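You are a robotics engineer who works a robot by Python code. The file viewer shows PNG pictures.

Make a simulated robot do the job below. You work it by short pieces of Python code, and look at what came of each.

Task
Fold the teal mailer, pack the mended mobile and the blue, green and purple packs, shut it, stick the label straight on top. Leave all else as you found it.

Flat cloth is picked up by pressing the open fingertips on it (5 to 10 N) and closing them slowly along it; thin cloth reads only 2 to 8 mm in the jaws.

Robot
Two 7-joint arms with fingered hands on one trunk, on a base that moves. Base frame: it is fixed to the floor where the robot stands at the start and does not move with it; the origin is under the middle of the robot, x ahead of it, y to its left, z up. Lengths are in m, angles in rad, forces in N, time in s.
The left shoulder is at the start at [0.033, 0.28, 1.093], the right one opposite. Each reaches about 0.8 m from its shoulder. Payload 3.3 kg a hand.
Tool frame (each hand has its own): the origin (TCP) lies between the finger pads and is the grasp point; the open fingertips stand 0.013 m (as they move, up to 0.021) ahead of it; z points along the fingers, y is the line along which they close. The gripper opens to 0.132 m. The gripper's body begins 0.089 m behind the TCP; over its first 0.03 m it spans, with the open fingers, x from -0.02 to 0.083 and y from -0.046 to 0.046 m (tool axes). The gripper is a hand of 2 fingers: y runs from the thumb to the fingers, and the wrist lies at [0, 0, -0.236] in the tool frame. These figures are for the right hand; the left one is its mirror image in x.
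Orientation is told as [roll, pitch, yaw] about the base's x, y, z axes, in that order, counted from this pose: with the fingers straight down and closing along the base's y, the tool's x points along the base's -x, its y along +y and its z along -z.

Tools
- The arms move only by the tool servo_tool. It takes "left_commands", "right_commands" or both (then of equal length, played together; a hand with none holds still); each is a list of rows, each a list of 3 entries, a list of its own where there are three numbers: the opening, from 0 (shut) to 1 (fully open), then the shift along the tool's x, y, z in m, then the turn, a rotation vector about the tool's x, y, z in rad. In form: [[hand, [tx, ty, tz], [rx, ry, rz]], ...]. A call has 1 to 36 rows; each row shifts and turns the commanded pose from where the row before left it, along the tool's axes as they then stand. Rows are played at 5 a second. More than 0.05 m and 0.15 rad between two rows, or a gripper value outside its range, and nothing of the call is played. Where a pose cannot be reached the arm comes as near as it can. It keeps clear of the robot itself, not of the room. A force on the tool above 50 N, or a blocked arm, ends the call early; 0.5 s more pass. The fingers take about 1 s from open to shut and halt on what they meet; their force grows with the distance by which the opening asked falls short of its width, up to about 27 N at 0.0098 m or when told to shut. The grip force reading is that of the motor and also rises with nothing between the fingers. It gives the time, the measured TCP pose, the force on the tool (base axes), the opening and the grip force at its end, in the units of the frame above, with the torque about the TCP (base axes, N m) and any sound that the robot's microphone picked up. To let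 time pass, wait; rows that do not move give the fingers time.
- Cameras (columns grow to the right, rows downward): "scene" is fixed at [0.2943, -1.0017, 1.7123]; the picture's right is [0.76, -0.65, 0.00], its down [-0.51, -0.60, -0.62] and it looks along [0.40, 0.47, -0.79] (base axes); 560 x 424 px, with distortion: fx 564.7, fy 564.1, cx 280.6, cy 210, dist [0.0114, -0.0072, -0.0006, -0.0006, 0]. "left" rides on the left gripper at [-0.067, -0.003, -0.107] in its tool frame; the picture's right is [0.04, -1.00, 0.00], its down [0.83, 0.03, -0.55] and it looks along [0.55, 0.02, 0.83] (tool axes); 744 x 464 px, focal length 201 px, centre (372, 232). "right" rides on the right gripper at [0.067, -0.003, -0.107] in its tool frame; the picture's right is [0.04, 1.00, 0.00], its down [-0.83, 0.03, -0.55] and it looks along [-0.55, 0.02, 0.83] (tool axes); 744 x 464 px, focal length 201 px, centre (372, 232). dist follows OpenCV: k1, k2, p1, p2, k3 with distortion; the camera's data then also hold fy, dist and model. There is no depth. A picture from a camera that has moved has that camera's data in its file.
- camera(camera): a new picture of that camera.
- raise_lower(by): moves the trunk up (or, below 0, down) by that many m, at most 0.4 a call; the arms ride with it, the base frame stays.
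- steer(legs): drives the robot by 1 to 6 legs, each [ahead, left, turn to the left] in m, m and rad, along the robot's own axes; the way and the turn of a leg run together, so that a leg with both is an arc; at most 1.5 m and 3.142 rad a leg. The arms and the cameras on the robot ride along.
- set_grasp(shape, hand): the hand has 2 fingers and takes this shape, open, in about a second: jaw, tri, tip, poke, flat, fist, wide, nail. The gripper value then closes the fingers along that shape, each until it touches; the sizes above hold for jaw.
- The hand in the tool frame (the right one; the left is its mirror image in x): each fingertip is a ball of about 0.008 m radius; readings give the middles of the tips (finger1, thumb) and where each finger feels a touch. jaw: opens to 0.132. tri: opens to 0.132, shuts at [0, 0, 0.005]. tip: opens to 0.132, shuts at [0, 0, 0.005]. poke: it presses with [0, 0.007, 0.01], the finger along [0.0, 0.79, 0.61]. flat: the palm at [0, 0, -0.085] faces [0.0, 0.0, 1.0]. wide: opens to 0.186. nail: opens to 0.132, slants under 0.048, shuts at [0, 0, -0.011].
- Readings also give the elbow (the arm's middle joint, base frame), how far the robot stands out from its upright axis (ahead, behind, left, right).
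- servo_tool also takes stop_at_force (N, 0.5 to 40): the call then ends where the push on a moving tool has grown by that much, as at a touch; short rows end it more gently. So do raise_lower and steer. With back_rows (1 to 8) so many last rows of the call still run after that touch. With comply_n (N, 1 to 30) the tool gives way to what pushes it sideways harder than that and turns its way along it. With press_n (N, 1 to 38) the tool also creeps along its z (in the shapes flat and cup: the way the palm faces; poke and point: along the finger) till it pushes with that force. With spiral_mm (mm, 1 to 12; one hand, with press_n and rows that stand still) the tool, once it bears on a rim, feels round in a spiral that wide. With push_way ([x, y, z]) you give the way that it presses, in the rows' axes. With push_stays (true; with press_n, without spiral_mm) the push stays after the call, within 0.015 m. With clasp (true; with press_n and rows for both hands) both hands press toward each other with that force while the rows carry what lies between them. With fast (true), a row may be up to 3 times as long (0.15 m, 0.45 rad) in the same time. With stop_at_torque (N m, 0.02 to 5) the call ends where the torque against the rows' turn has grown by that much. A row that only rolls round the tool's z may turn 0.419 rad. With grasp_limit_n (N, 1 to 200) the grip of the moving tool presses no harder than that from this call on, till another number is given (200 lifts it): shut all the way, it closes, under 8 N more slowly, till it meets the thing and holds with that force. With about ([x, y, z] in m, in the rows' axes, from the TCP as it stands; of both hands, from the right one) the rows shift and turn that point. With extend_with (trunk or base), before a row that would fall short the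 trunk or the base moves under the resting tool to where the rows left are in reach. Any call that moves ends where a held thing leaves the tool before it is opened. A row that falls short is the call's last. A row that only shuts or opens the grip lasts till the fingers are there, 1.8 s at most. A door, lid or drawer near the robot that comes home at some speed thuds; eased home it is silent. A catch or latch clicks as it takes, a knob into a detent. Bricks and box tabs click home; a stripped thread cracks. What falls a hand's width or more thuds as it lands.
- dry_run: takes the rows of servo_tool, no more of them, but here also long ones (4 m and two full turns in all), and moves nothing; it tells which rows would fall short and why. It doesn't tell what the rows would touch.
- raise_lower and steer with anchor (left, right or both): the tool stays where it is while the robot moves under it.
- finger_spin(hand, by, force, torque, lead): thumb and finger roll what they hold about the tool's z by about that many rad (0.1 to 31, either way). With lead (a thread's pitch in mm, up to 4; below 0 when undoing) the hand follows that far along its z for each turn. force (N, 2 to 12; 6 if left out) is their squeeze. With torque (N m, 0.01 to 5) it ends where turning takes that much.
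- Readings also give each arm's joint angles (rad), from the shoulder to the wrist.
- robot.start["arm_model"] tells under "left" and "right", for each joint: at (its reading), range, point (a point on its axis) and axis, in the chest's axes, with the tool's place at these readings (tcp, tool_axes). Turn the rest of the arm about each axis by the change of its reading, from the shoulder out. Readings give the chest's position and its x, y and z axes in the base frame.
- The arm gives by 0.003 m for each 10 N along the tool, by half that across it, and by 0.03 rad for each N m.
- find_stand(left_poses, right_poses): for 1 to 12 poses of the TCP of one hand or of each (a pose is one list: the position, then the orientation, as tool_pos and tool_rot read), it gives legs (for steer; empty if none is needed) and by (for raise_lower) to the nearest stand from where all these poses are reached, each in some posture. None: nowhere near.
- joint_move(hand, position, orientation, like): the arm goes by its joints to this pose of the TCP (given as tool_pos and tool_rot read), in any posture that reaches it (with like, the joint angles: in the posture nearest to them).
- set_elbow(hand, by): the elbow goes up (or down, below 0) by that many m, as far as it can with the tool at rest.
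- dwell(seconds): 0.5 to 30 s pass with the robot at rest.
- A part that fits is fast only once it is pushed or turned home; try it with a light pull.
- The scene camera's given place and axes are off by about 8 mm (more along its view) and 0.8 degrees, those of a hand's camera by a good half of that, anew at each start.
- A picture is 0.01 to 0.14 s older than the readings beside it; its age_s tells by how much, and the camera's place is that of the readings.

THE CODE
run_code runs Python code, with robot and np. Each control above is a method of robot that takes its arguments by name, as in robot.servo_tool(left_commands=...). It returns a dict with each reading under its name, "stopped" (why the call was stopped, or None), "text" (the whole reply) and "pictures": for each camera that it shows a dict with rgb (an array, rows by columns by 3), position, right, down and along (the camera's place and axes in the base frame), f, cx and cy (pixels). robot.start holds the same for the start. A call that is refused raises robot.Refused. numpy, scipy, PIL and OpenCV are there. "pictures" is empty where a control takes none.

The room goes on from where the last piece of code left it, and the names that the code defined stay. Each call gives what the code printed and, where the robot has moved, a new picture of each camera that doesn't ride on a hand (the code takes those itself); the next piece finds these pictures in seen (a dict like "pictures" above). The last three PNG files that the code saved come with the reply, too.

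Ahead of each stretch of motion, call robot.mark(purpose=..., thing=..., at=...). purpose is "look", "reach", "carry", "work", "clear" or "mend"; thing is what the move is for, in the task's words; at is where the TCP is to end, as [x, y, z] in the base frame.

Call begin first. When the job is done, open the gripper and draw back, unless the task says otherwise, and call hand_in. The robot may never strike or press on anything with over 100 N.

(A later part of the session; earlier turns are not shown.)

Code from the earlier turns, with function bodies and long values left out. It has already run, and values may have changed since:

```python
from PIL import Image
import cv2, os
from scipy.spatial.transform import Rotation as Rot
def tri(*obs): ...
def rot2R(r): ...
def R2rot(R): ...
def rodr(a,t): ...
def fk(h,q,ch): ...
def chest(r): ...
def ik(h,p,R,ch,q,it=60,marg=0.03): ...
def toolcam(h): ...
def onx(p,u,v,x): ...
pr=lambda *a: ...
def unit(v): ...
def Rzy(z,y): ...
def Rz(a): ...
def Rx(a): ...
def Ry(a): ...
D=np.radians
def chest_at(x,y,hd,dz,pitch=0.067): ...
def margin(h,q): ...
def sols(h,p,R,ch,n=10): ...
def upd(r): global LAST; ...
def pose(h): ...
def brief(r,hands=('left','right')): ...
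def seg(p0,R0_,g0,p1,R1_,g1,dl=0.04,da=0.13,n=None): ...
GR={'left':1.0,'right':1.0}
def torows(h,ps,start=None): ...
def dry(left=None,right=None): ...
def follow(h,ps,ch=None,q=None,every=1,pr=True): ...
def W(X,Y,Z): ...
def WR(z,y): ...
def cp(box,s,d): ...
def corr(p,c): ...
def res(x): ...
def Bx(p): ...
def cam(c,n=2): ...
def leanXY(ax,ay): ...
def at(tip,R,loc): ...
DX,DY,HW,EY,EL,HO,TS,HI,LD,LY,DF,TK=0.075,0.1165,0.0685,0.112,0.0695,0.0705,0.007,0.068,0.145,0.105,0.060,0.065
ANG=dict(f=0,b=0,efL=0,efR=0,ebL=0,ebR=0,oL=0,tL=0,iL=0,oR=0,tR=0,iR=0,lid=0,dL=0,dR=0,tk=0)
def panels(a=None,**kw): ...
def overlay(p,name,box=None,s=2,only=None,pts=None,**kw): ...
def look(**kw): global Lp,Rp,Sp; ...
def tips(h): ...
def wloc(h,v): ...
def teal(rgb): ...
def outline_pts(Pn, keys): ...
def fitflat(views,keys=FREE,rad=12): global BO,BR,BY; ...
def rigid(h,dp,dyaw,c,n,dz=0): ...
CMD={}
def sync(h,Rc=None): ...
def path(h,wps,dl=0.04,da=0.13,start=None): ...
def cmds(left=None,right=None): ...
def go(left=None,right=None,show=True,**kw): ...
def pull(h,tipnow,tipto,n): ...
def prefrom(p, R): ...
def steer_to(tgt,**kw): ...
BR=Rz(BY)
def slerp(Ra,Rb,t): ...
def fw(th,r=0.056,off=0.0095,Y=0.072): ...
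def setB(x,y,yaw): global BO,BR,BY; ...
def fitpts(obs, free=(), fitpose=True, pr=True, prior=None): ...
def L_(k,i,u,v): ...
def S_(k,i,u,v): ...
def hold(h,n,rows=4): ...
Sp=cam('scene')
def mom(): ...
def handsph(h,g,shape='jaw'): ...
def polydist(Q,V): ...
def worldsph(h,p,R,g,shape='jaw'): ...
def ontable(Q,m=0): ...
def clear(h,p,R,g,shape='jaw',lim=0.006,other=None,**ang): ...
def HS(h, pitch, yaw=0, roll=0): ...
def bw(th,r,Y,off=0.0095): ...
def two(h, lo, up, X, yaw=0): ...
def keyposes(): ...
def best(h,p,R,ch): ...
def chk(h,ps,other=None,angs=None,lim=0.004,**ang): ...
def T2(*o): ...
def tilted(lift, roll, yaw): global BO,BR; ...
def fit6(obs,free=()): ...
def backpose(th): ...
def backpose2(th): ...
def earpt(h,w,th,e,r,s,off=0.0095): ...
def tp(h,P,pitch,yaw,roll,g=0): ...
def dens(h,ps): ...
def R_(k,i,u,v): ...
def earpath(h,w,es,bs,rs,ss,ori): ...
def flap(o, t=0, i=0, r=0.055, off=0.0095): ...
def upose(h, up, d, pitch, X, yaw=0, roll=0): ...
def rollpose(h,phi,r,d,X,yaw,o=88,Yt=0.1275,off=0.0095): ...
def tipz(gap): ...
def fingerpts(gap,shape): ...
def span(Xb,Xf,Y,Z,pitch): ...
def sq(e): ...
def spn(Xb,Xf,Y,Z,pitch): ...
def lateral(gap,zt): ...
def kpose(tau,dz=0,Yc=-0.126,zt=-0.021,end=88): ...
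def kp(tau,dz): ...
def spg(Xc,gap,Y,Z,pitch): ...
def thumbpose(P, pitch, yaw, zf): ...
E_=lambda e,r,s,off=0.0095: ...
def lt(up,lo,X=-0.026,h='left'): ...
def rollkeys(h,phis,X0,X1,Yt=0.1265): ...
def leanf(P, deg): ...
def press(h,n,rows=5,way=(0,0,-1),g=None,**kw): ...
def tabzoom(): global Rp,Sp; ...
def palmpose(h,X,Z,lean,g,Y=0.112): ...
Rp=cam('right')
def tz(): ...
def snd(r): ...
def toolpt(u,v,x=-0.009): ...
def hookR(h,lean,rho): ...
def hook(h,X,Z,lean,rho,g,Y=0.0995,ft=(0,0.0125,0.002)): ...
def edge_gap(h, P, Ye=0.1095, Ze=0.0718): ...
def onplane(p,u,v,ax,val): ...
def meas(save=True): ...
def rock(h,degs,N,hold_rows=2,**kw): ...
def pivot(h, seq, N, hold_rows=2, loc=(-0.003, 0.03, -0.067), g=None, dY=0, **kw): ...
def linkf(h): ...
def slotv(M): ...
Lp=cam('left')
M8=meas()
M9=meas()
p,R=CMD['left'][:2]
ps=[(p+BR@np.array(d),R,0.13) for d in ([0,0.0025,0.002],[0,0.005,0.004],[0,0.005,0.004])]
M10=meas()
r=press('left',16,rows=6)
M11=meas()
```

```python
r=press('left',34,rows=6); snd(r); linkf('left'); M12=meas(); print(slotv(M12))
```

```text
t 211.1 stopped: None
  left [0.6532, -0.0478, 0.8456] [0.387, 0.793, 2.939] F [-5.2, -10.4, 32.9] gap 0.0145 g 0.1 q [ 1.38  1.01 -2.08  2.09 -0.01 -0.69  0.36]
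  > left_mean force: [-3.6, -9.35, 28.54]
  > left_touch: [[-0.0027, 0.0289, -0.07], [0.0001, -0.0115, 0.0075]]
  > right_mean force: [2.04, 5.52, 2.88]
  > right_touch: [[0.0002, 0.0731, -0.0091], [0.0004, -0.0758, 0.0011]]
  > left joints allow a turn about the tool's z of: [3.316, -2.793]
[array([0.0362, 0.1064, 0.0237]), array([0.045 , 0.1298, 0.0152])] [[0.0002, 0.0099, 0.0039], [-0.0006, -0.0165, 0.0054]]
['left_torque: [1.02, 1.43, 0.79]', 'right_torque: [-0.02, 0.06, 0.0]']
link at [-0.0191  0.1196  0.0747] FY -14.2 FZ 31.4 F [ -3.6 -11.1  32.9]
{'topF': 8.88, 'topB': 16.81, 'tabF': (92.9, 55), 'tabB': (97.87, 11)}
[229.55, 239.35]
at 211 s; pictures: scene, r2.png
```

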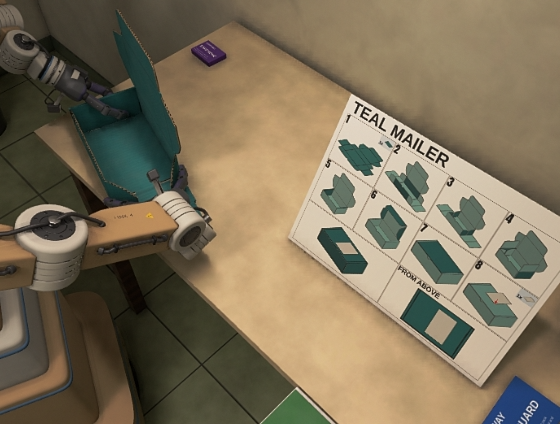

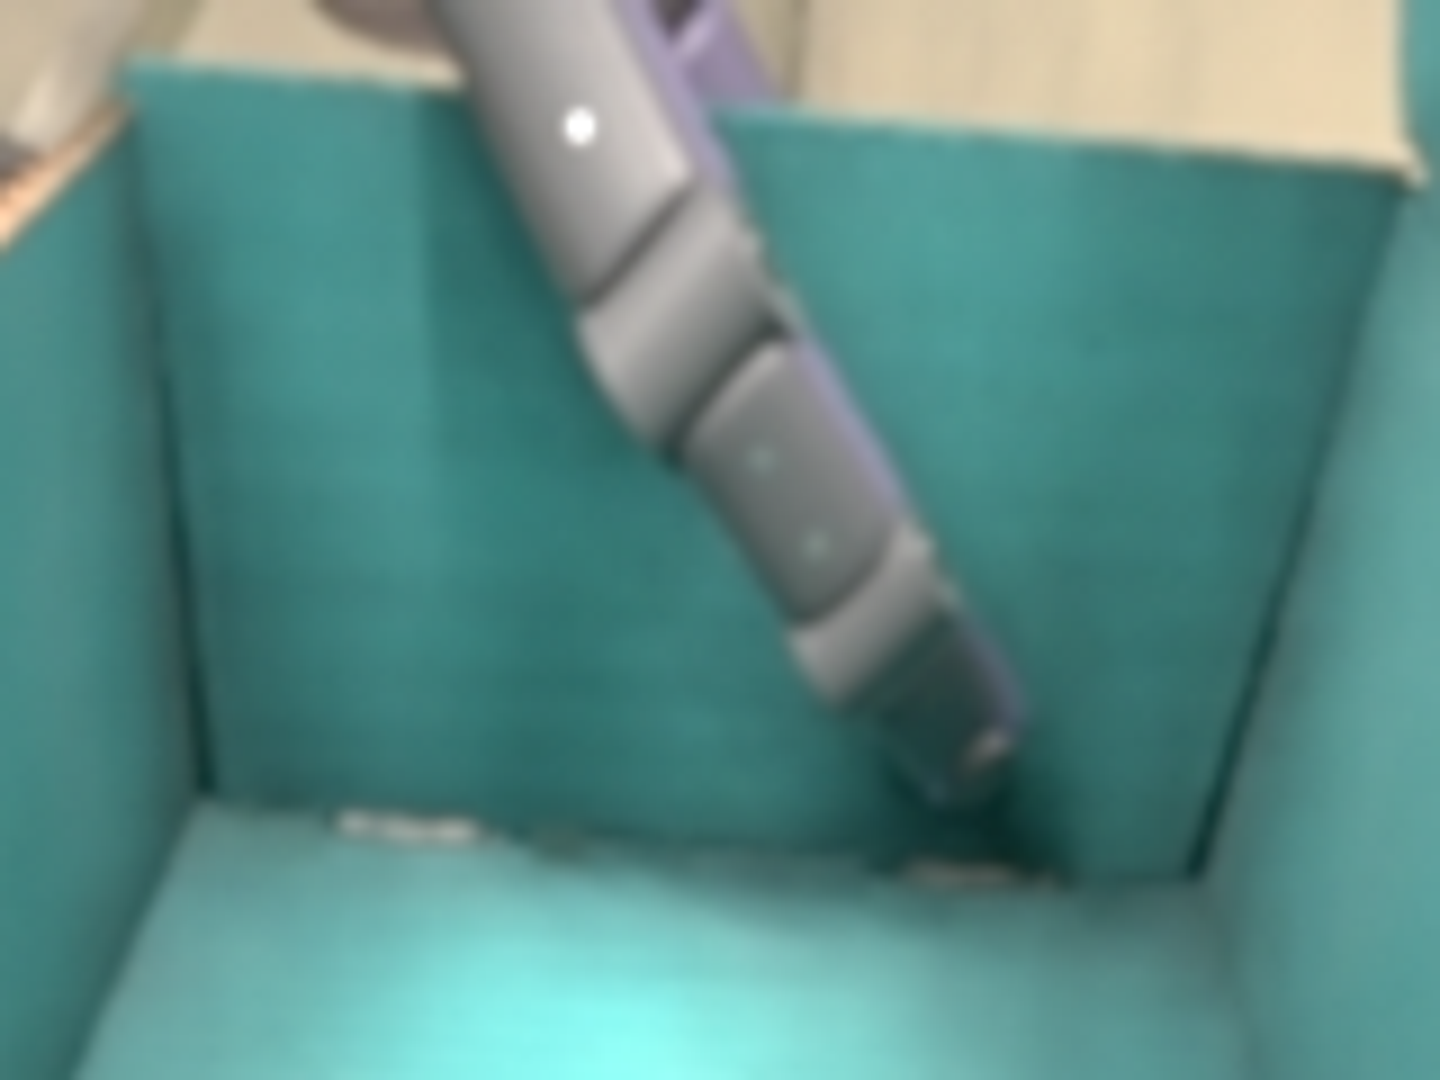

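```python
def shift(A,B,box):
    x0,y0,x1,y1=box
    a=cv2.GaussianBlur(A.mean(2).astype(np.float32),(0,0),0.8); b=cv2.GaussianBlur(B.mean(2).astype(np.float32),(0,0),0.8)
    from scipy.optimize import least_squares
    from scipy.ndimage import map_coordinates
    Y,X=np.mgrid[y0:y1,x0:x1].astype(float); t=a[y0:y1,x0:x1]
    def f(q): return (map_coordinates(b,[Y+q[1],X+q[0]],order=3,mode='nearest')*q[2]+q[3]-t).ravel()
    best=min((least_squares(f,[0,dy,1,0]) for dy in (-2,0,2)),key=lambda s:s.cost)
    return best.x[:2].round(2)
boxes=dict(bench=(120,3,230,30),drawer=(150,70,215,110),fnotch=(280,42,298,68),fcorner=(190,125,215,150),bcorner=(568,135,592,162),slotF=(292,222,345,242),slotB=(408,232,462,248))
for nm,A,B in (('10->11',M10,M11),('11->12',M11,M12),('9->11',M9,M11),('9->12',M9,M12)):
    print(nm,{k:tuple(shift(A,B,b)) for k,b in boxes.items()}.__repr__().replace('np.float64',''))
sheet=Image.new('RGB',(1500,5*260))
for i,M in enumerate([M8,M9,M10,M11,M12]):
    m=np.concatenate([M[0:26,310:345],M[0:26,445:480],M[80:106,325:380],M[80:106,400:425]],1)
    m=m/np.concatenate([np.full(70,200.),np.full(80,105.)])[None,:,None]
    sheet.paste(Image.fromarray((255*m.clip(0,1)**0.8).astype(np.uint8)).resize((1500,256),Image.BICUBIC),(0,i*260))
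sheet.save('k.png')
```

```text
10->11 {'bench': ((0.2), (0.09)), 'drawer': ((0.74), (0.05)), 'fnotch': ((2.18), (2.83)), 'fcorner': ((2.81), (-0.94)), 'bcorner': ((-0.06), (-1.0)), 'slotF': ((0.02), (0.11)), 'slotB': ((0.56), (0.41))}
11->12 {'bench': ((-0.02), (0.96)), 'drawer': ((-0.01), (0.62)), 'fnotch': ((0.68), (0.41)), 'fcorner': ((0.16), (-0.27)), 'bcorner': ((-0.67), (-0.51)), 'slotF': ((0.0), (-0.14)), 'slotB': ((-0.0), (0.01))}
9->11 {'bench': ((1.25), (0.52)), 'drawer': ((0.36), (0.36)), 'fnotch': ((2.63), (1.34)), 'fcorner': ((3.22), (-0.35)), 'bcorner': ((1.94), (-0.22)), 'slotF': ((0.0), (-0.12)), 'slotB': ((0.84), (0.47))}
9->12 {'bench': ((0.54), (1.46)), 'drawer': ((0.5), (0.94)), 'fnotch': ((-2.06), (-3.35)), 'fcorner': ((3.33), (-1.13)), 'bcorner': ((1.28), (-0.58)), 'slotF': ((0.06), (-0.34)), 'slotB': ((-0.0), (0.19))}
at 211 s; pictures: k.png
```

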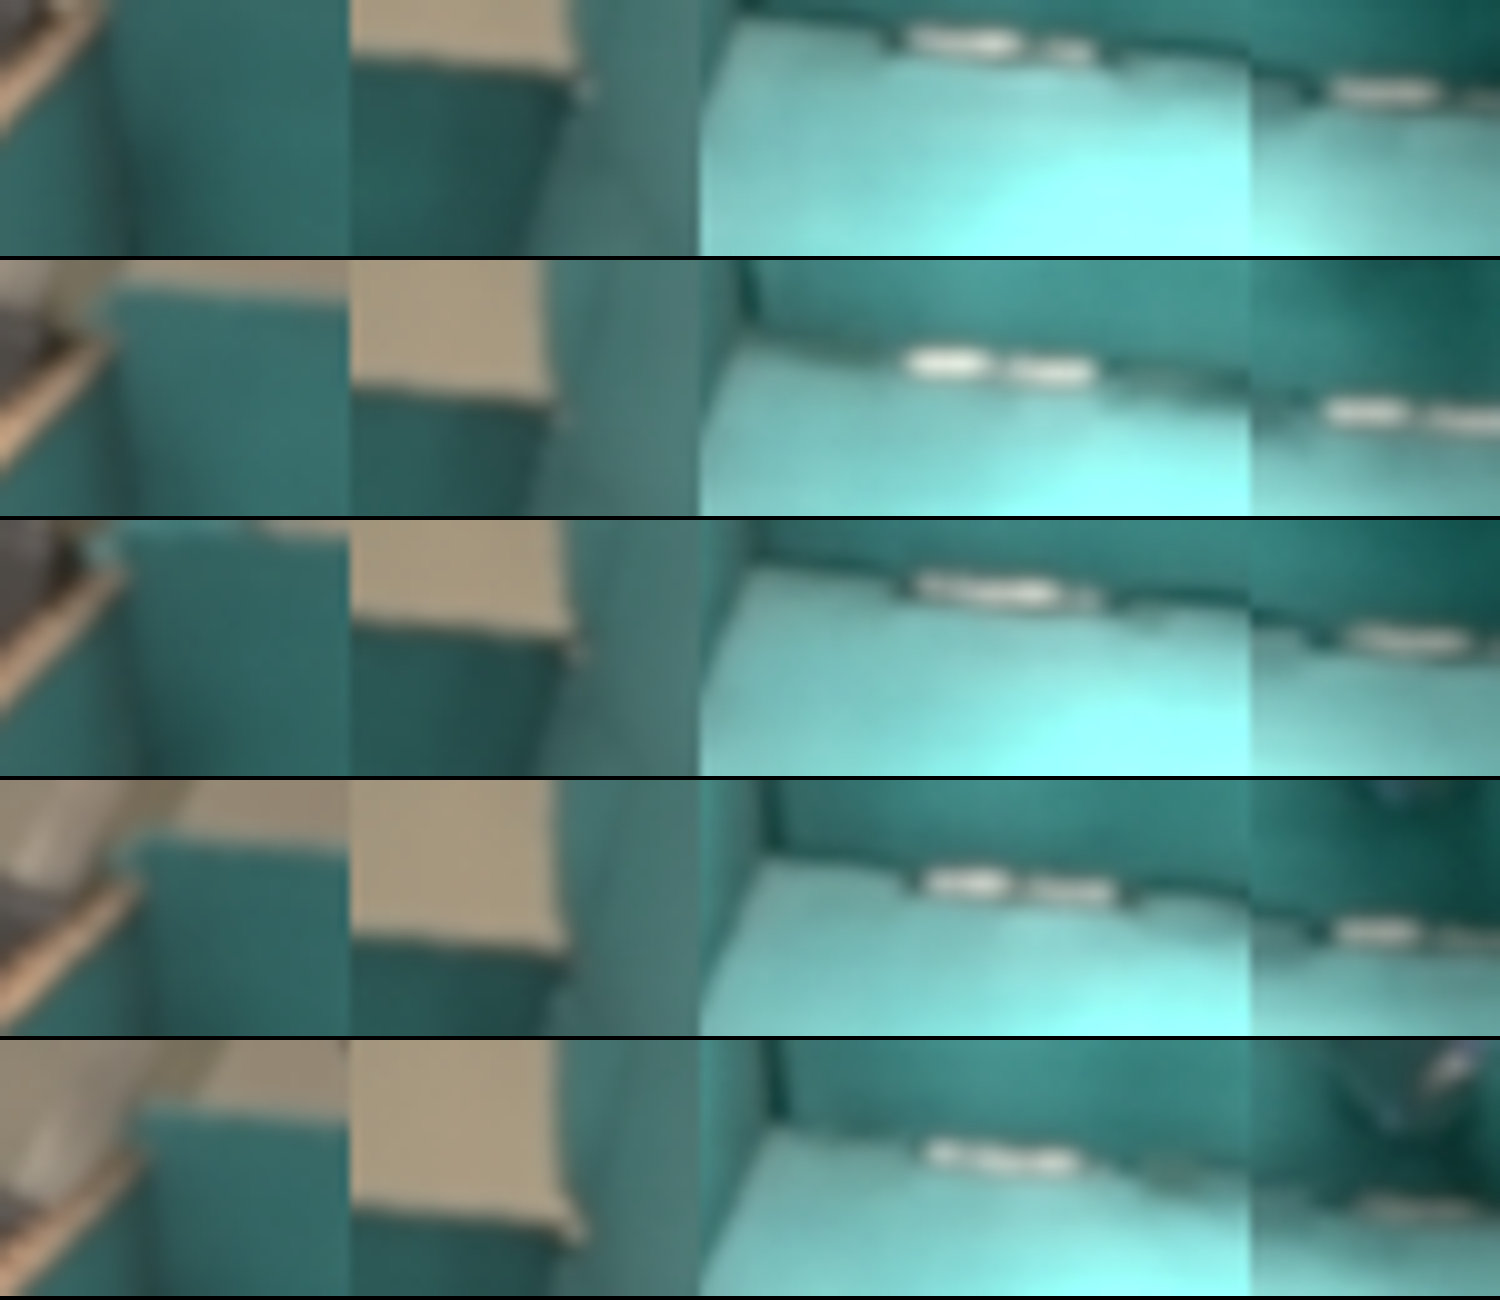

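View /tmp/card.png

```text
The path /tmp/card.png does not exist. Please provide a valid path.
```

```python
robot.mark(purpose='mend',thing='teal mailer, front and back walls',at=[0.580,-0.256,0.833])
r=press('left',2,rows=5); linkf('left')
r=upd(robot.servo_tool(right_commands=[[GR['right'],[0,0,0],[0,0,0]]]*4,grasp_limit_n=4)); brief(r,('left','right')); snd(r)
look(**ANG); M13=meas()
```

```text
t 212.4 stopped: None
  left [0.6519, -0.0468, 0.8489] [0.386, 0.809, 2.928] F [0.0, -9.5, 3.4] gap 0.0151 g 0.0 q [ 1.38  1.02 -2.08  2.11  0.02 -0.7   0.32]
  > left_mean force: [-1.54, -9.6, 9.92]
  > left_touch: [[-0.0037, 0.0286, -0.0676], [0.0003, -0.0107, 0.0082]]
  > right_mean force: [-0.46, 5.46, 4.47]
  > right_touch: [[-0.0001, 0.0736, -0.0077], [0.0001, -0.0769, 0.0015]]
  > left joints allow a turn about the tool's z of: [3.316, -2.793]
[array([0.0346, 0.1072, 0.027 ]), array([0.0437, 0.1318, 0.0196])] [[0.0002, 0.0099, 0.0039], [0.0, -0.0174, 0.0042]]
link at [-0.0203  0.1203  0.0748] FY -8.8 FZ 4.6 F [ 1.4 -9.4  3.4]
t 213.6 stopped: None
  left [0.6529, -0.0422, 0.8491] [0.391, 0.817, 2.923] F [0.6, 0.6, 2.7] gap 0.0139 g 0.1 q [ 1.37  1.04 -2.08  2.1   0.04 -0.68  0.29]
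  right [0.5813, -0.2599, 0.8317] [-0.003, 1.191, -1.701] F [-1.4, -1.7, 2.4] gap 0.131 g 1.8 q [ 1.17  0.04 -1.63  0.4  -0.81  1.07  1.93]
  > left_mean force: [0.69, -3.67, 3.68]
  > left_touch: [[-0.0039, 0.0279, -0.0698], [-0.0001, -0.011, 0.0067]]
  > right_mean force: [-0.37, 1.6, 2.9]
  > right_touch: [[0.0001, 0.0647, 0.0021], [0.0003, -0.0744, 0.01]]
  > right joints allow a turn about the tool's z of: [1.047, -6.283]
['left_torque: [0.18, 0.11, 0.16]', 'right_torque: [0.03, 0.07, 0.24]']
{'topF': 5.22, 'topB': 11.51, 'tabF': (86.76, 54), 'tabB': (92.62, 10)}
at 214 s; pictures: scene, r.png, s.png, r2.png
```

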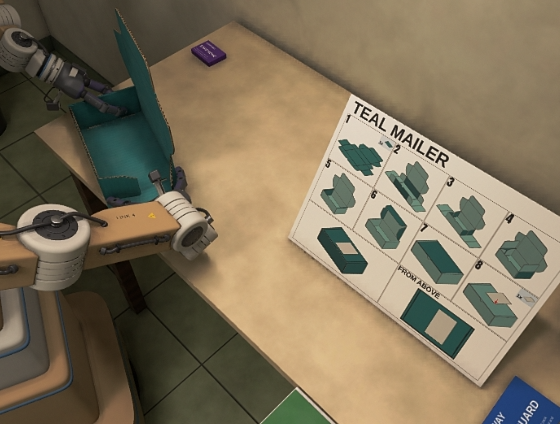

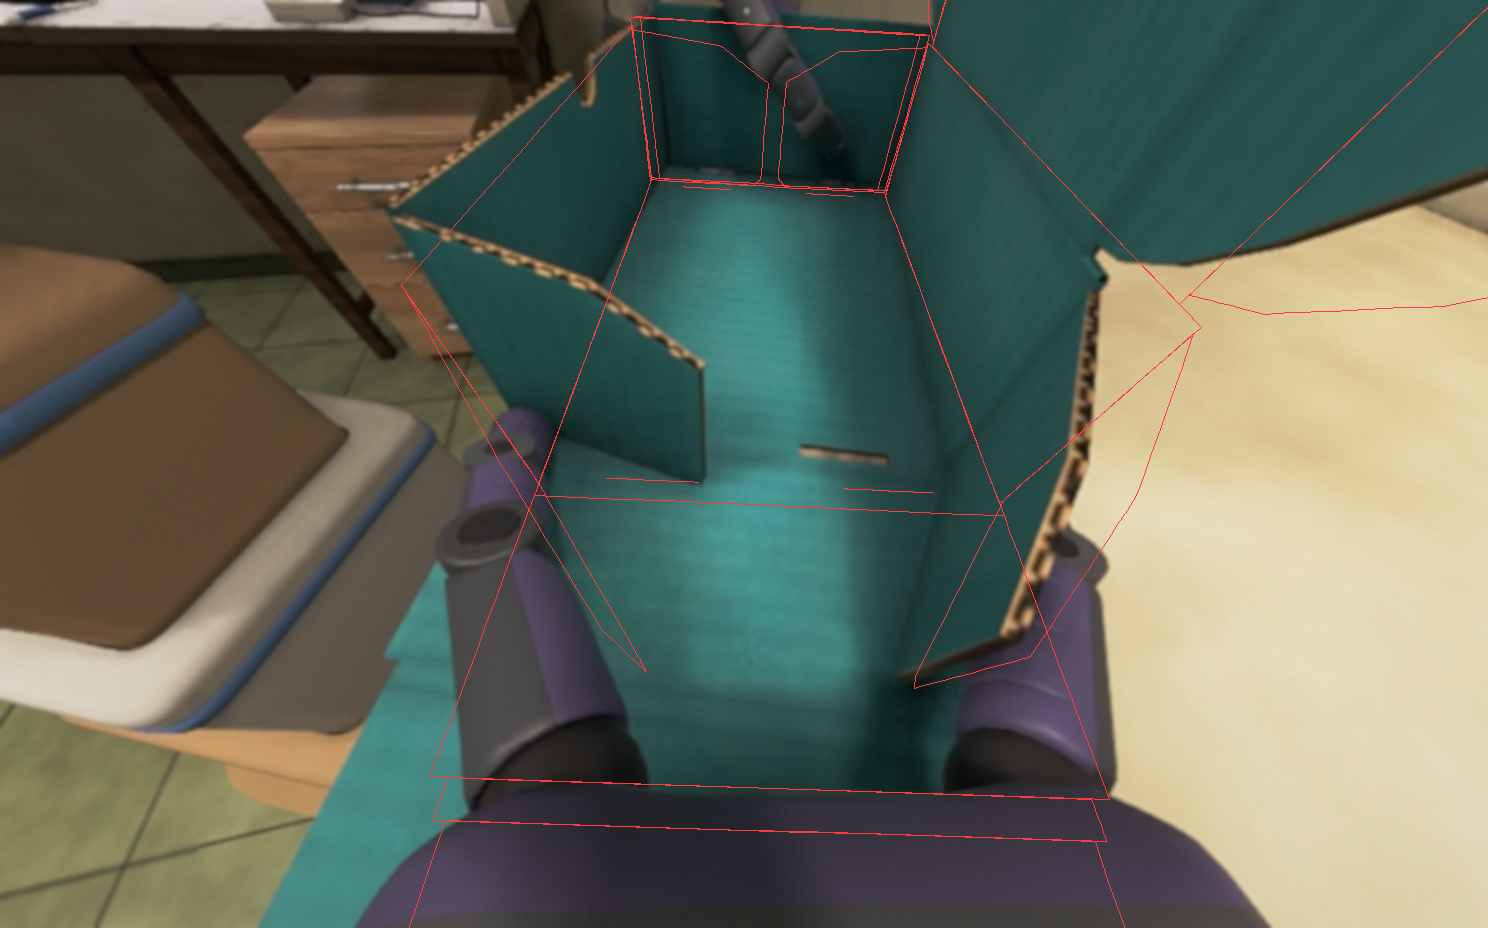

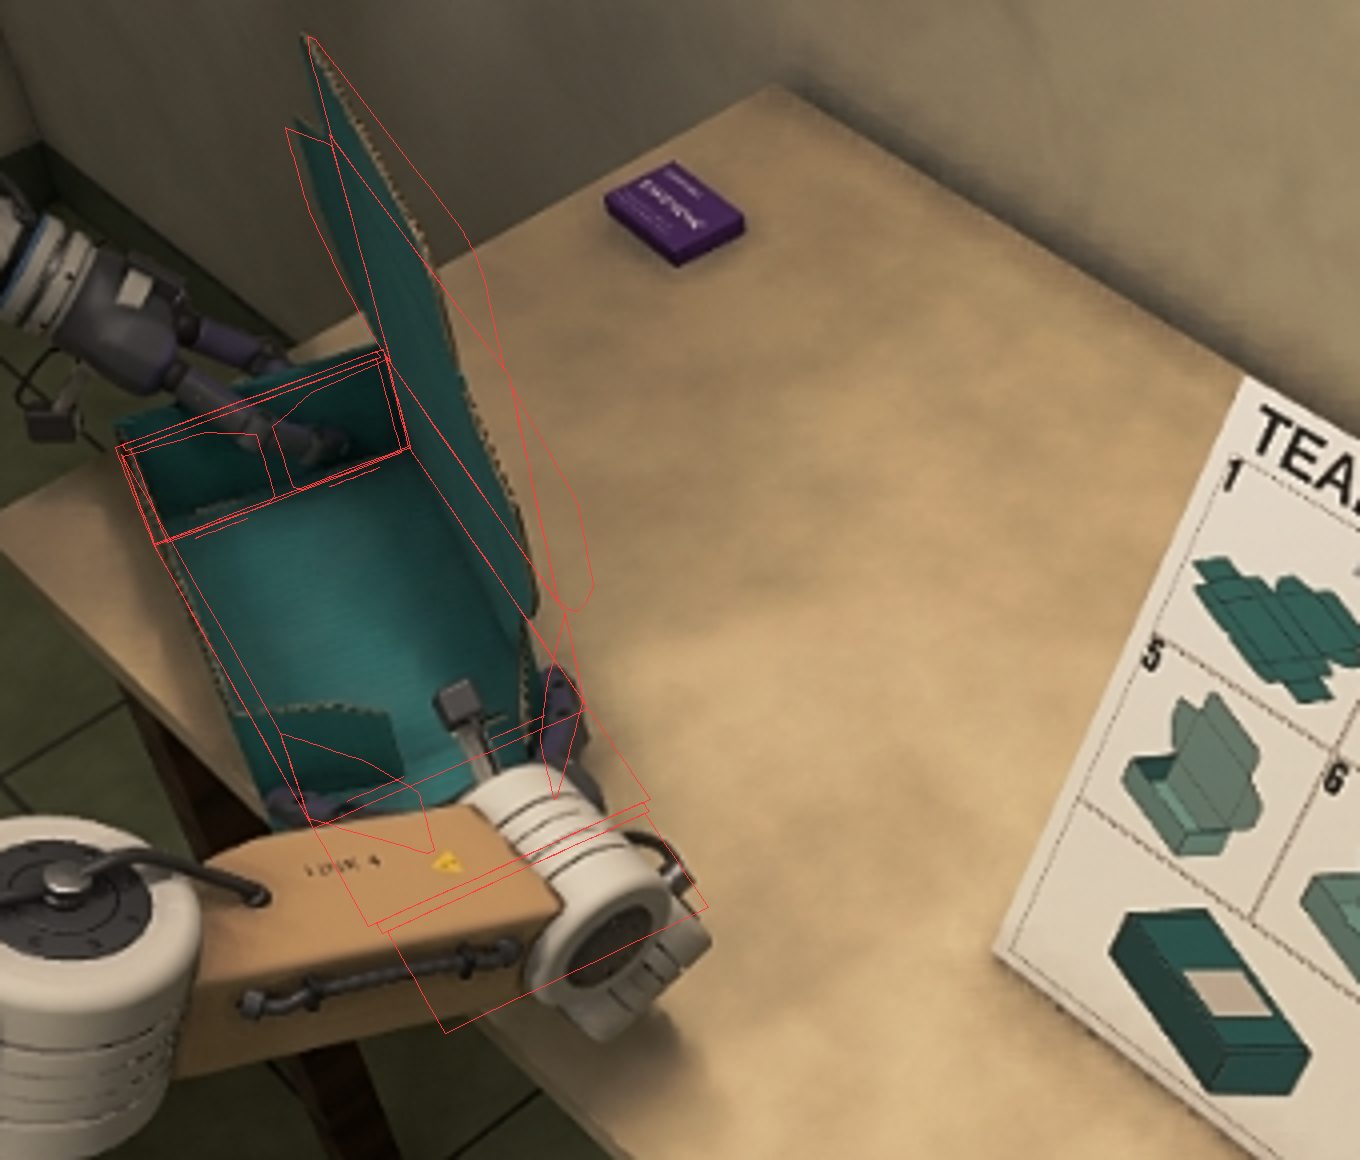

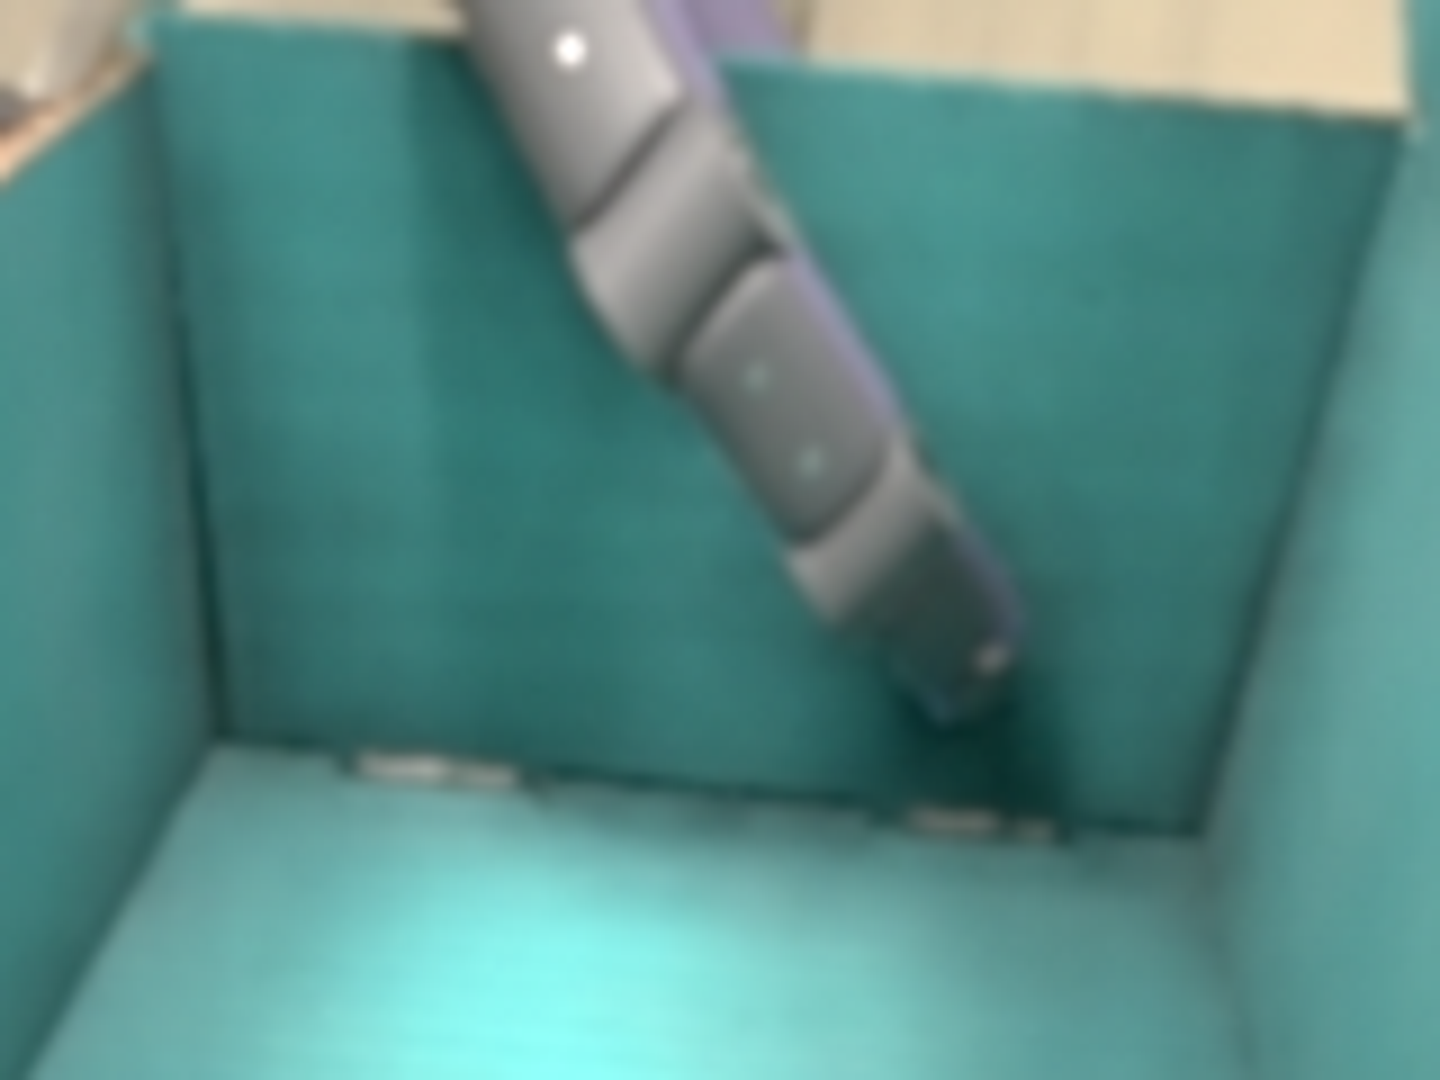

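```python
print(HW,HO,TS,HI,EY,EL,LY,LD,DF,TK)
Image.fromarray((255*(Rp['rgb']/255*1.5).clip(0,1)**0.7).astype(np.uint8)).resize((1488,928),Image.BICUBIC).save('r2.png')
Image.fromarray((255*(Lp['rgb']/255*1.5).clip(0,1)**0.7).astype(np.uint8)).resize((1488,928),Image.BICUBIC).save('l2.png')
```

```text
0.0685 0.0705 0.007 0.068 0.112 0.0695 0.105 0.145 0.06 0.065
at 214 s; pictures: r2.png, l2.png
```

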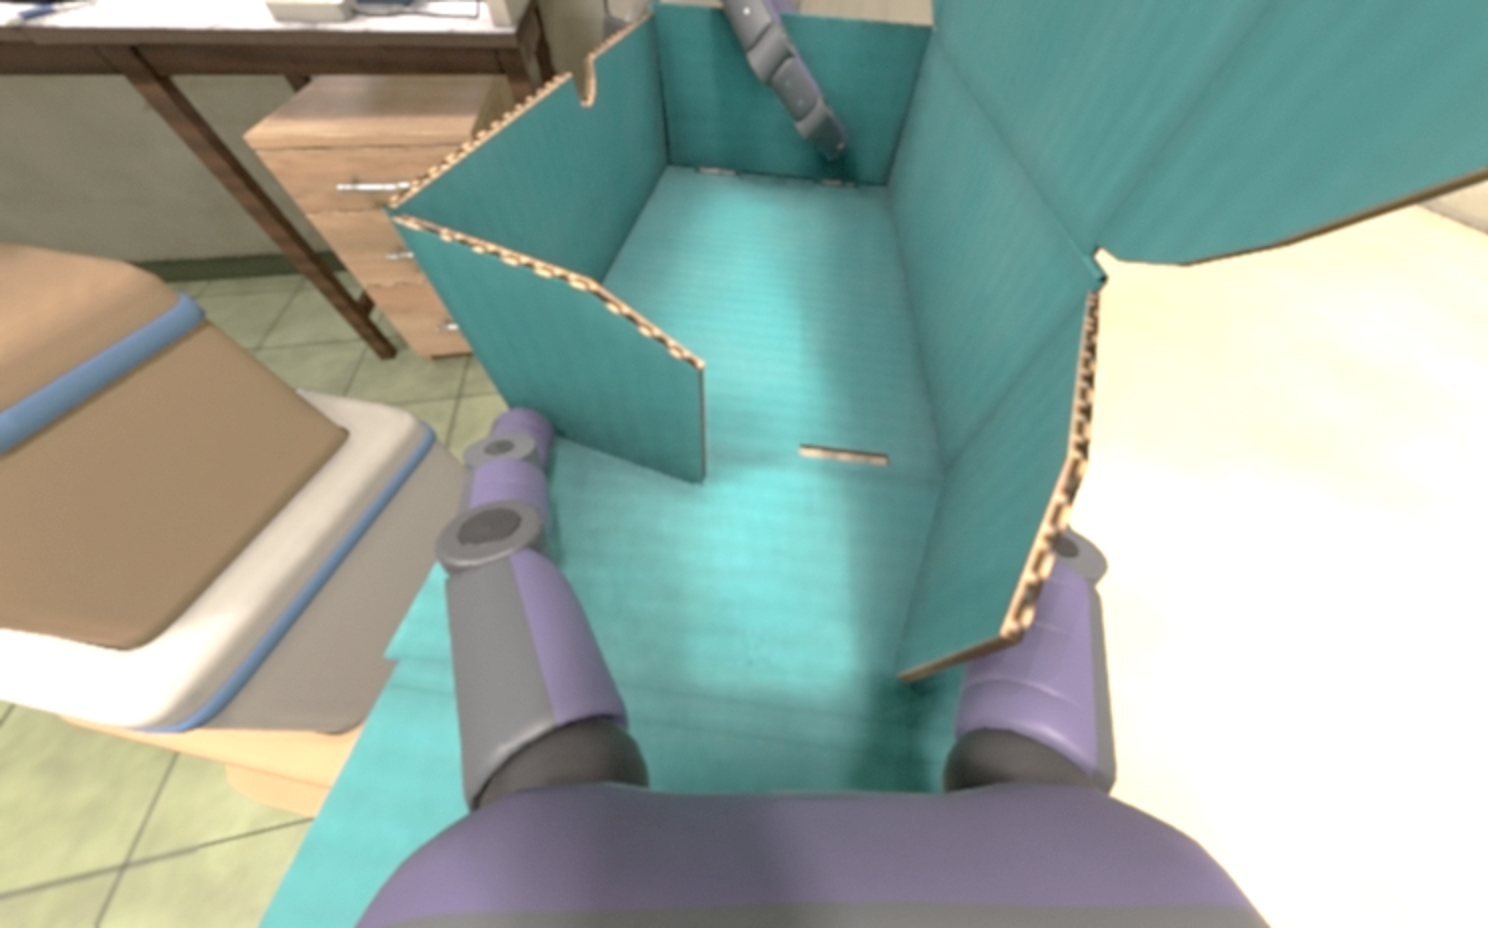

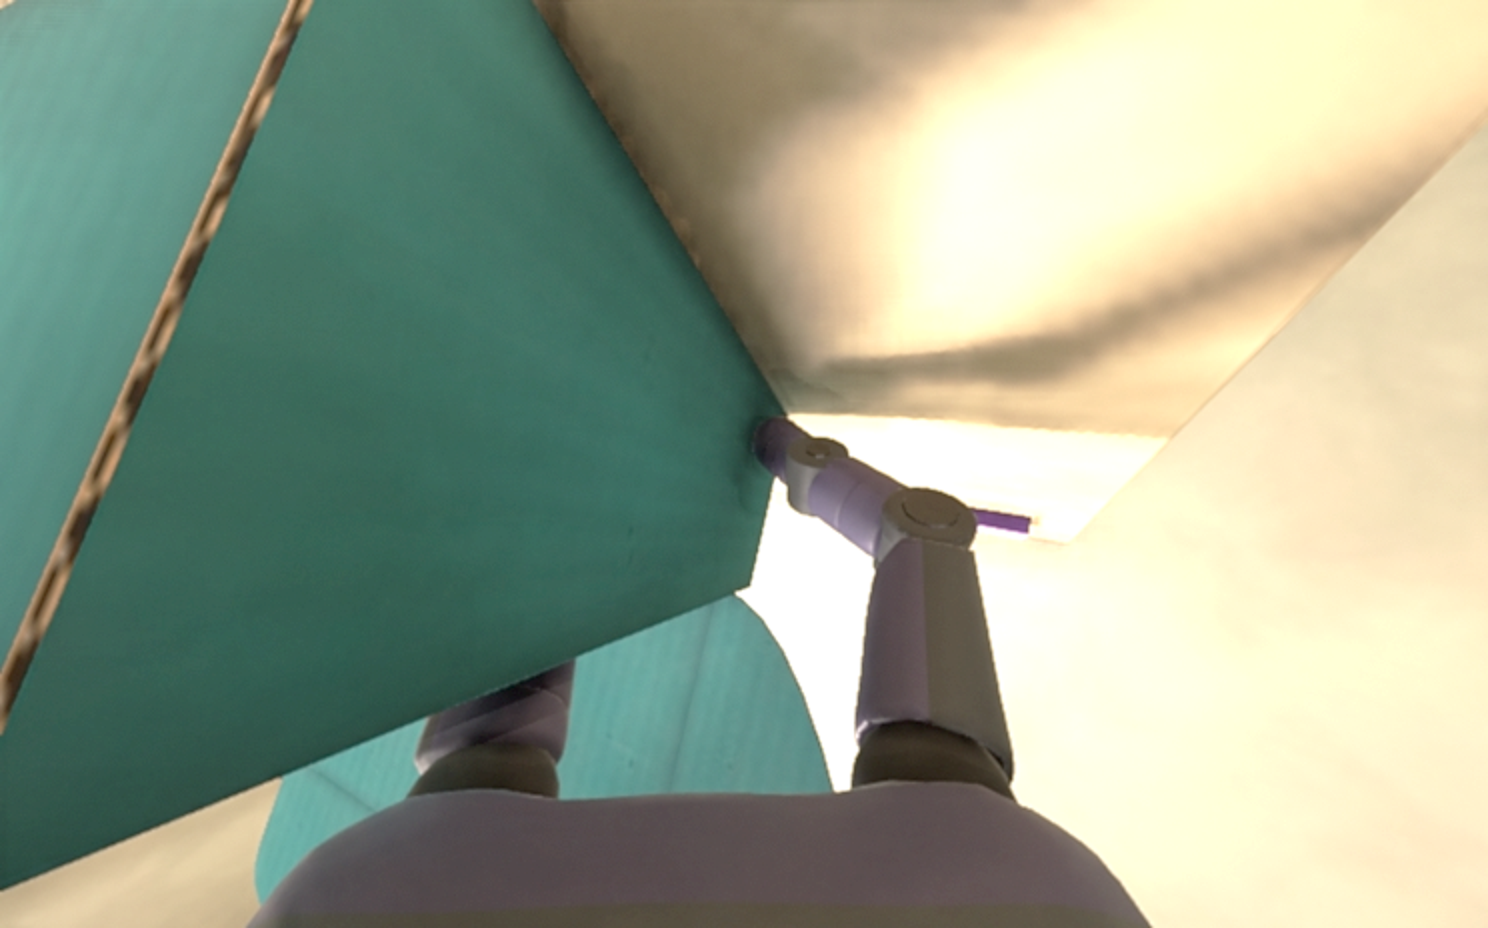

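```python
HW=0.0705; HO=0.0712; TS=0.006; HI=0.0695; ANG.update(tL=63,iL=117)
obs=[R_('sR1','c',843,455),R_('sL-1','c',718,173),R_('sL1','c',838,184),R_('f',3,391,208),R_('b',3,1103,272),R_('f',2,652,13),R_('b',2,936,33),
 R_('efR',3,703,364),R_('efR',4,592,285),R_('ebR',3,1012,634),R_('ebR',4,1078,458),R_('base',(1,2),920,350),R_('base',(0,3),620,245),R_('oR',3,386,656),
 L_('oL',1,788,414),L_('oL',2,750,587),L_('oL',(0,1),535,3),L_('oL',(2,3),5,886),
 S_('tk',5,305,33),S_('dL',5,298,120)][:-2]
fitpts(obs,free=('f','b','efR','ebR','oL'))
overlay(Rp,'r.png',**ANG); overlay(Sp,'s.png',box=(40,0,380,290),s=4,**ANG)
print(tips('left'),tips('right'))
```

```text
pose [ 0.5971 -0.1403 -0.2379] {'f': 92.6, 'b': 90.2, 'efR': 80.2, 'ebR': 19.5, 'oL': 92.8} res [-1.6 -0.5 -0.6  1.1 -1.6  1.1  0.3  0.2  0.4  3.6  0.5 -0.9 -0.2  0.4  0.2 -0.7 -0.7  1.   0.4 -0.3 -0.8  0.7 -0.4 -0.2  1.1 -1.3  1.7  2.7 -2.5  1.7 -1.
  0.3]
[array([0.0314, 0.1001, 0.0273]), array([0.039 , 0.1228, 0.02  ])] [array([ 0.0828, -0.106 ,  0.0073]), array([-0.0639, -0.125 ,  0.008 ])]
at 214 s; pictures: r.png, s.png
```

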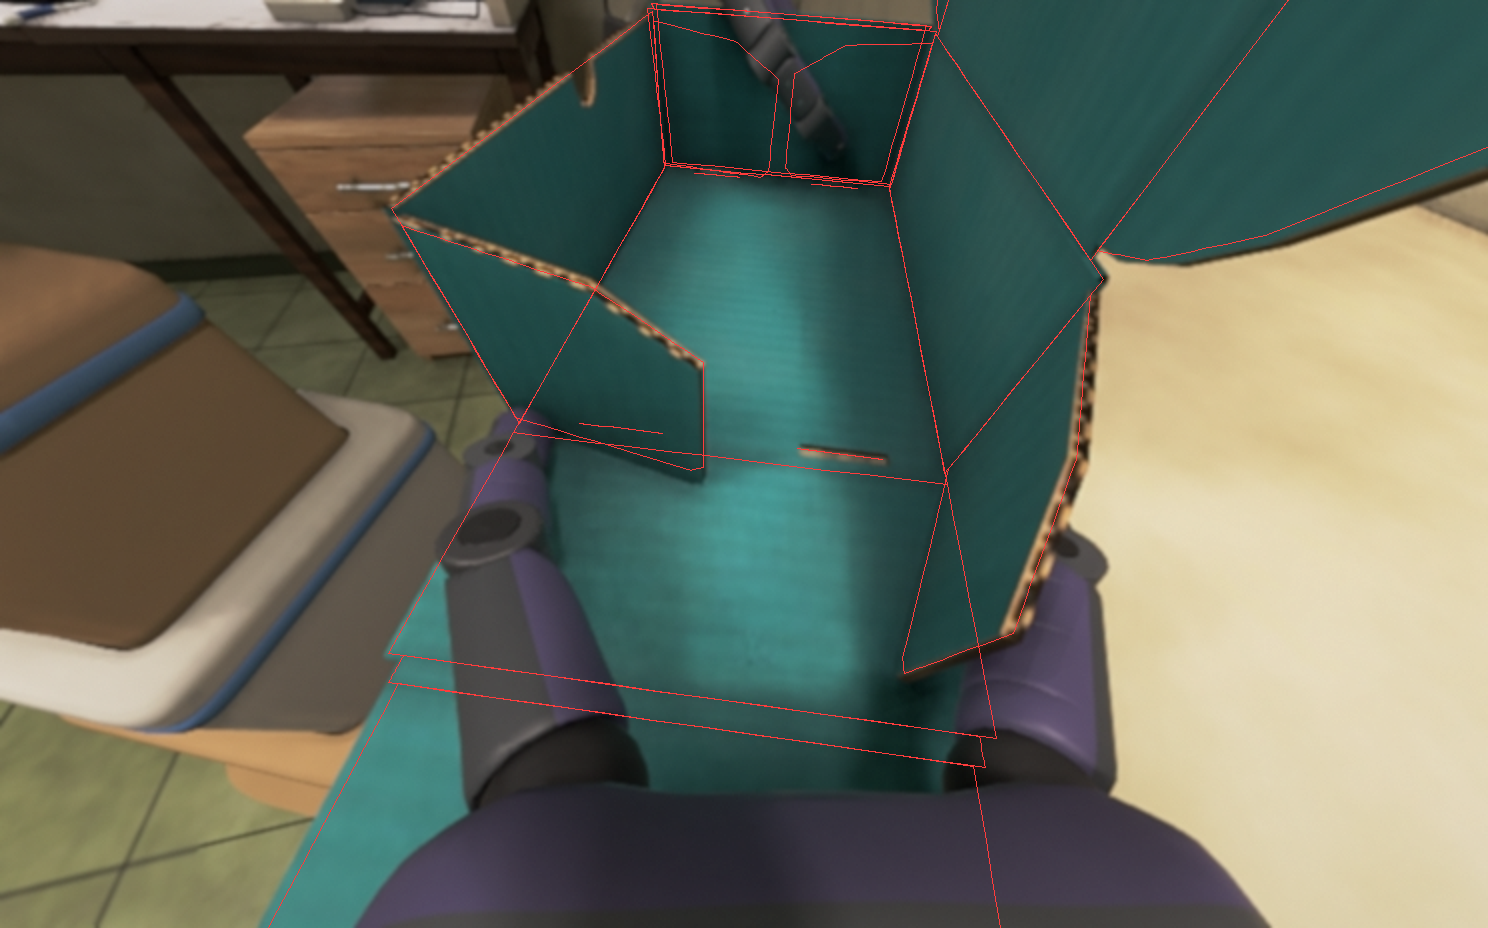

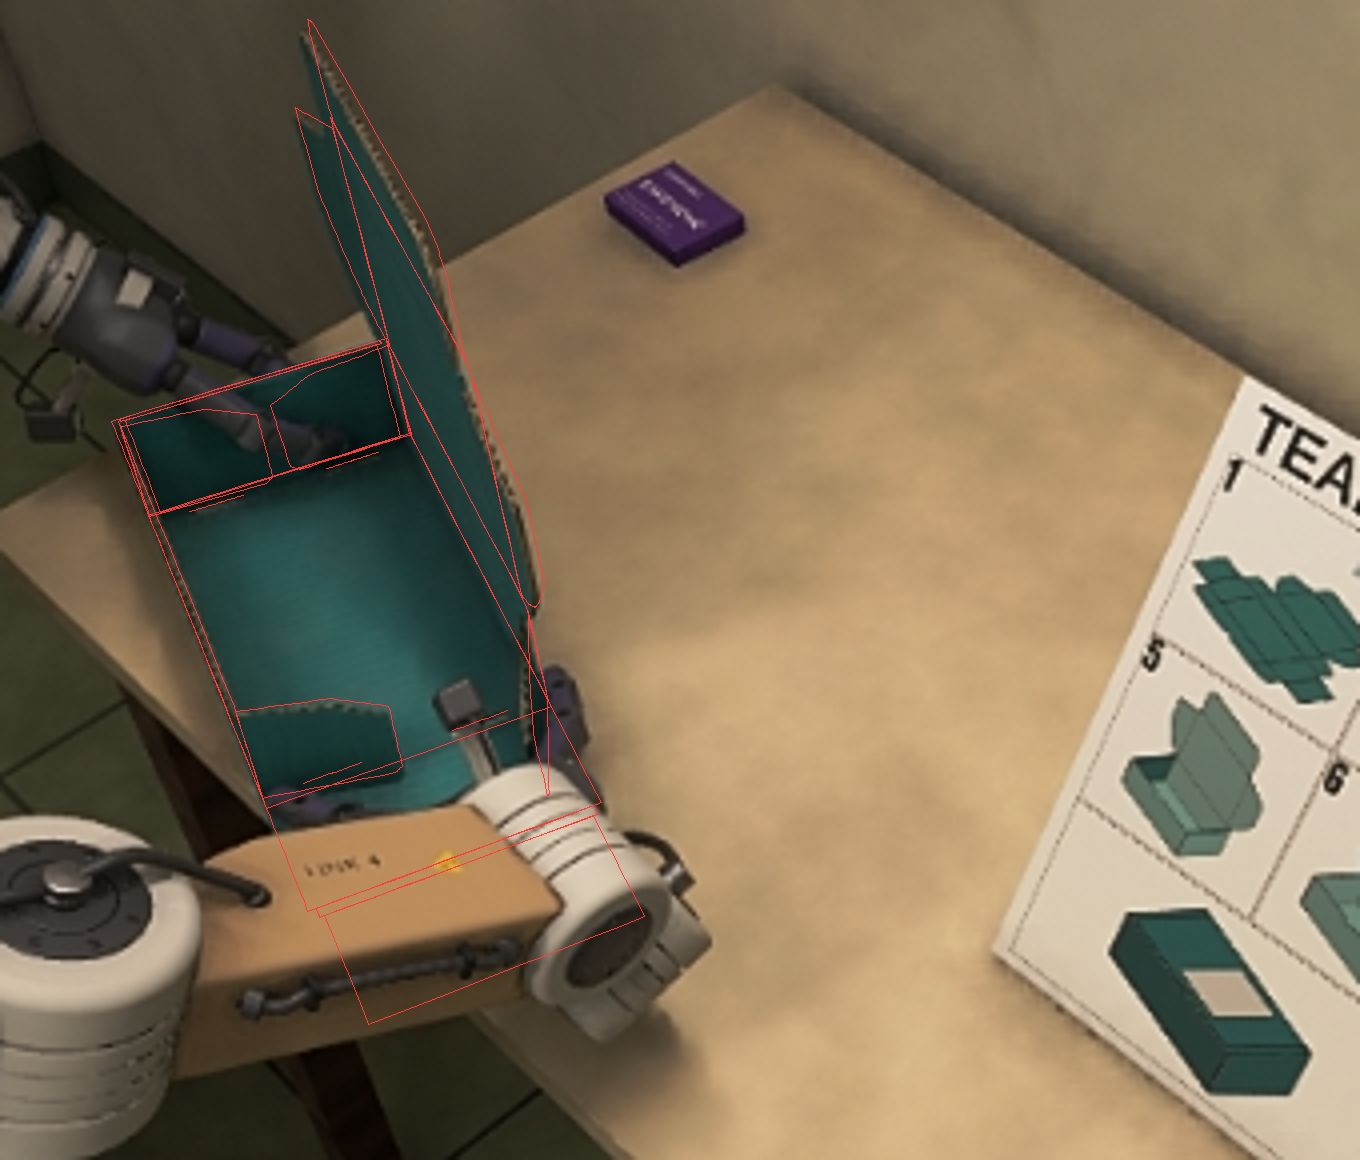

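```python
def eartip(w,e,s,off=0.0095):
    sg=1 if w=='b' else -1; e=D(e)
    return np.array([sg*(0.075-s*np.sin(e)+off*np.cos(e)),-0.112-s*np.cos(e)-off*np.sin(e)])
def sqp(e,s,Z=0.024,pitch=20):
    t=eartip('b',e,s); return spn(t[0],-t[0],t[1],Z,pitch)
p0,R0=CMD['right'][:2]; sync('right'); p0,R0=CMD['right'][:2]
A=sqp(22,0.044); A=(A[0],A[1],A[2])
seq=[];angs=[]
for t in (0.2,0.4,0.6,0.8,1.0):
    pz=p0+(A[0]-p0)*t; pz[2]=p0[2]+(A[0][2]-p0[2])*min(1,t*2.2)
    seq.append((pz,Rot.from_rotvec(Rot.from_matrix(A[1]@R0.T).as_rotvec()*t).as_matrix()@R0,0.72+(A[2]-0.72)*t)); angs.append(dict(ANG,ebR=20,efR=float(np.interp(t,[0,.2,.4,1],[80,50,35,22]))))
for e in (29,36,43,50,58,66,74,82,90):
    seq.append(sqp(e,float(np.interp(e,[22,55,90],[0.044,0.048,0.047])))); angs.append(dict(ANG,ebR=e,efR=e))
print([round(q[2]*0.186,3) for q in seq])
g3=seq[-1][2]; seq2=[];angs2=[]
for e,s in ((102,0.046),(114,0.047),(124,0.050),(133,0.055)):
    t=eartip('b',e,s); print(t.round(4)); seq2.append(spn(0.028,-0.028,t[1],0.024,20)); angs2.append(dict(ANG,ebR=e,efR=e))
oth=[(pose('left')[0],pose('left')[1],GR['left'])]
chk('right',seq+seq2,other=oth,angs=angs+angs2,lim=0.003)
r=dry(right=seq+seq2)
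```

```text
[0.131, 0.128, 0.125, 0.122, 0.119, 0.107, 0.096, 0.084, 0.074, 0.063, 0.055, 0.048, 0.043, 0.04]
[ 0.028  -0.1117]
[ 0.0282 -0.1016]
[ 0.0282 -0.0919]
[ 0.0283 -0.0814]
   right 0 efR:Ttip-3 b:Ftip0 ebR:Ftip-0
   right 1 efR:Ttip-3 ebR:Ftip-0
   right 2 efR:Ttip-1 ebR:Ftip-0
   right 3 efR:Ttip1 ebR:Ftip-1
   right 4 efR:Ttip2 ebR:Ftip-1
   right 5 efR:Ttip1 ebR:Ftip1
   right 6 efR:Ttip1 ebR:Ftip1
   right 7 efR:Ttip1 ebR:Ftip1
   right 8 efR:Ttip1 ebR:Ftip1
   right 9 efR:Ttip1 ebR:Ftip1
   right 10 efR:Ttip1 ebR:Ftip1
   right 11 efR:Ttip1 ebR:Ftip1
   right 12 efR:Ttip1 ebR:Ftip1
   right 13 efR:Ttip1 ebR:Ftip0
   right 14 efR:Ttip0 ebR:Ftip0
   right 15 efR:Ttip0 ebR:Ftip1
   right 16 efR:Ttip-0 ebR:Ftip1
   right 17 efR:Ttip-0 ebR:Ftip1
DRY 18 every row is in reach
right fingertips at the last pose, as now bent (base frame): [[0.647, -0.235, 0.846], [0.504, -0.202, 0.846]]
at 214 s; pictures: scene
```

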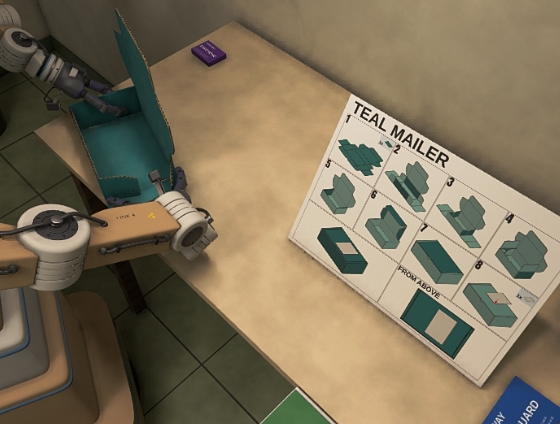

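```python
robot.mark(purpose='work',thing='teal mailer, right ears',at=[float(v) for v in seq2[-1][0]])
r=go(right=seq,grasp_limit_n=12); snd(r); brief(r,('left',)); ANG.update(efR=90,ebR=90); look(**ANG)
```

```text
t 217.3 stopped: None
  right [0.5652, -0.2637, 0.8472] [0.01, 1.216, -1.803] F [-0.6, -1.5, -0.7] gap 0.0454 g 11.1 q [ 0.93  0.24 -0.9   0.82 -1.16  0.44  1.73]
  > left_touch: [[-0.0005, 0.0032, 0.0027], [-0.0009, -0.0107, 0.0068]]
  > right_touch: [[0.0052, 0.0244, 0.0126], [0.005, -0.0336, 0.0127]]
  > right joints allow a turn about the tool's z of: [1.745, -6.109]
  err right [-0.0021 -0.0008 -0.0006] 0.008 tips [array([ 0.0245, -0.1252,  0.0243]), array([-0.0313, -0.1243,  0.0245])]
['left_torque: [0.04, -0.01, 0.02]', 'right_torque: [0.0, -0.01, -0.04]']
t 217.3 stopped: None
  left [0.6529, -0.0414, 0.8471] [0.393, 0.82, 2.922] F [0.5, 2.3, 2.2] gap 0.0141 g 0.1 q [ 1.37  1.04 -2.09  2.1   0.05 -0.67  0.28]
  > left_touch: [[-0.0005, 0.0032, 0.0027], [-0.0009, -0.0107, 0.0068]]
  > right_touch: [[0.0052, 0.0244, 0.0126], [0.005, -0.0336, 0.0127]]
  > right joints allow a turn about the tool's z of: [1.745, -6.109]
at 218 s; pictures: scene, l.png, r.png, s.png
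```

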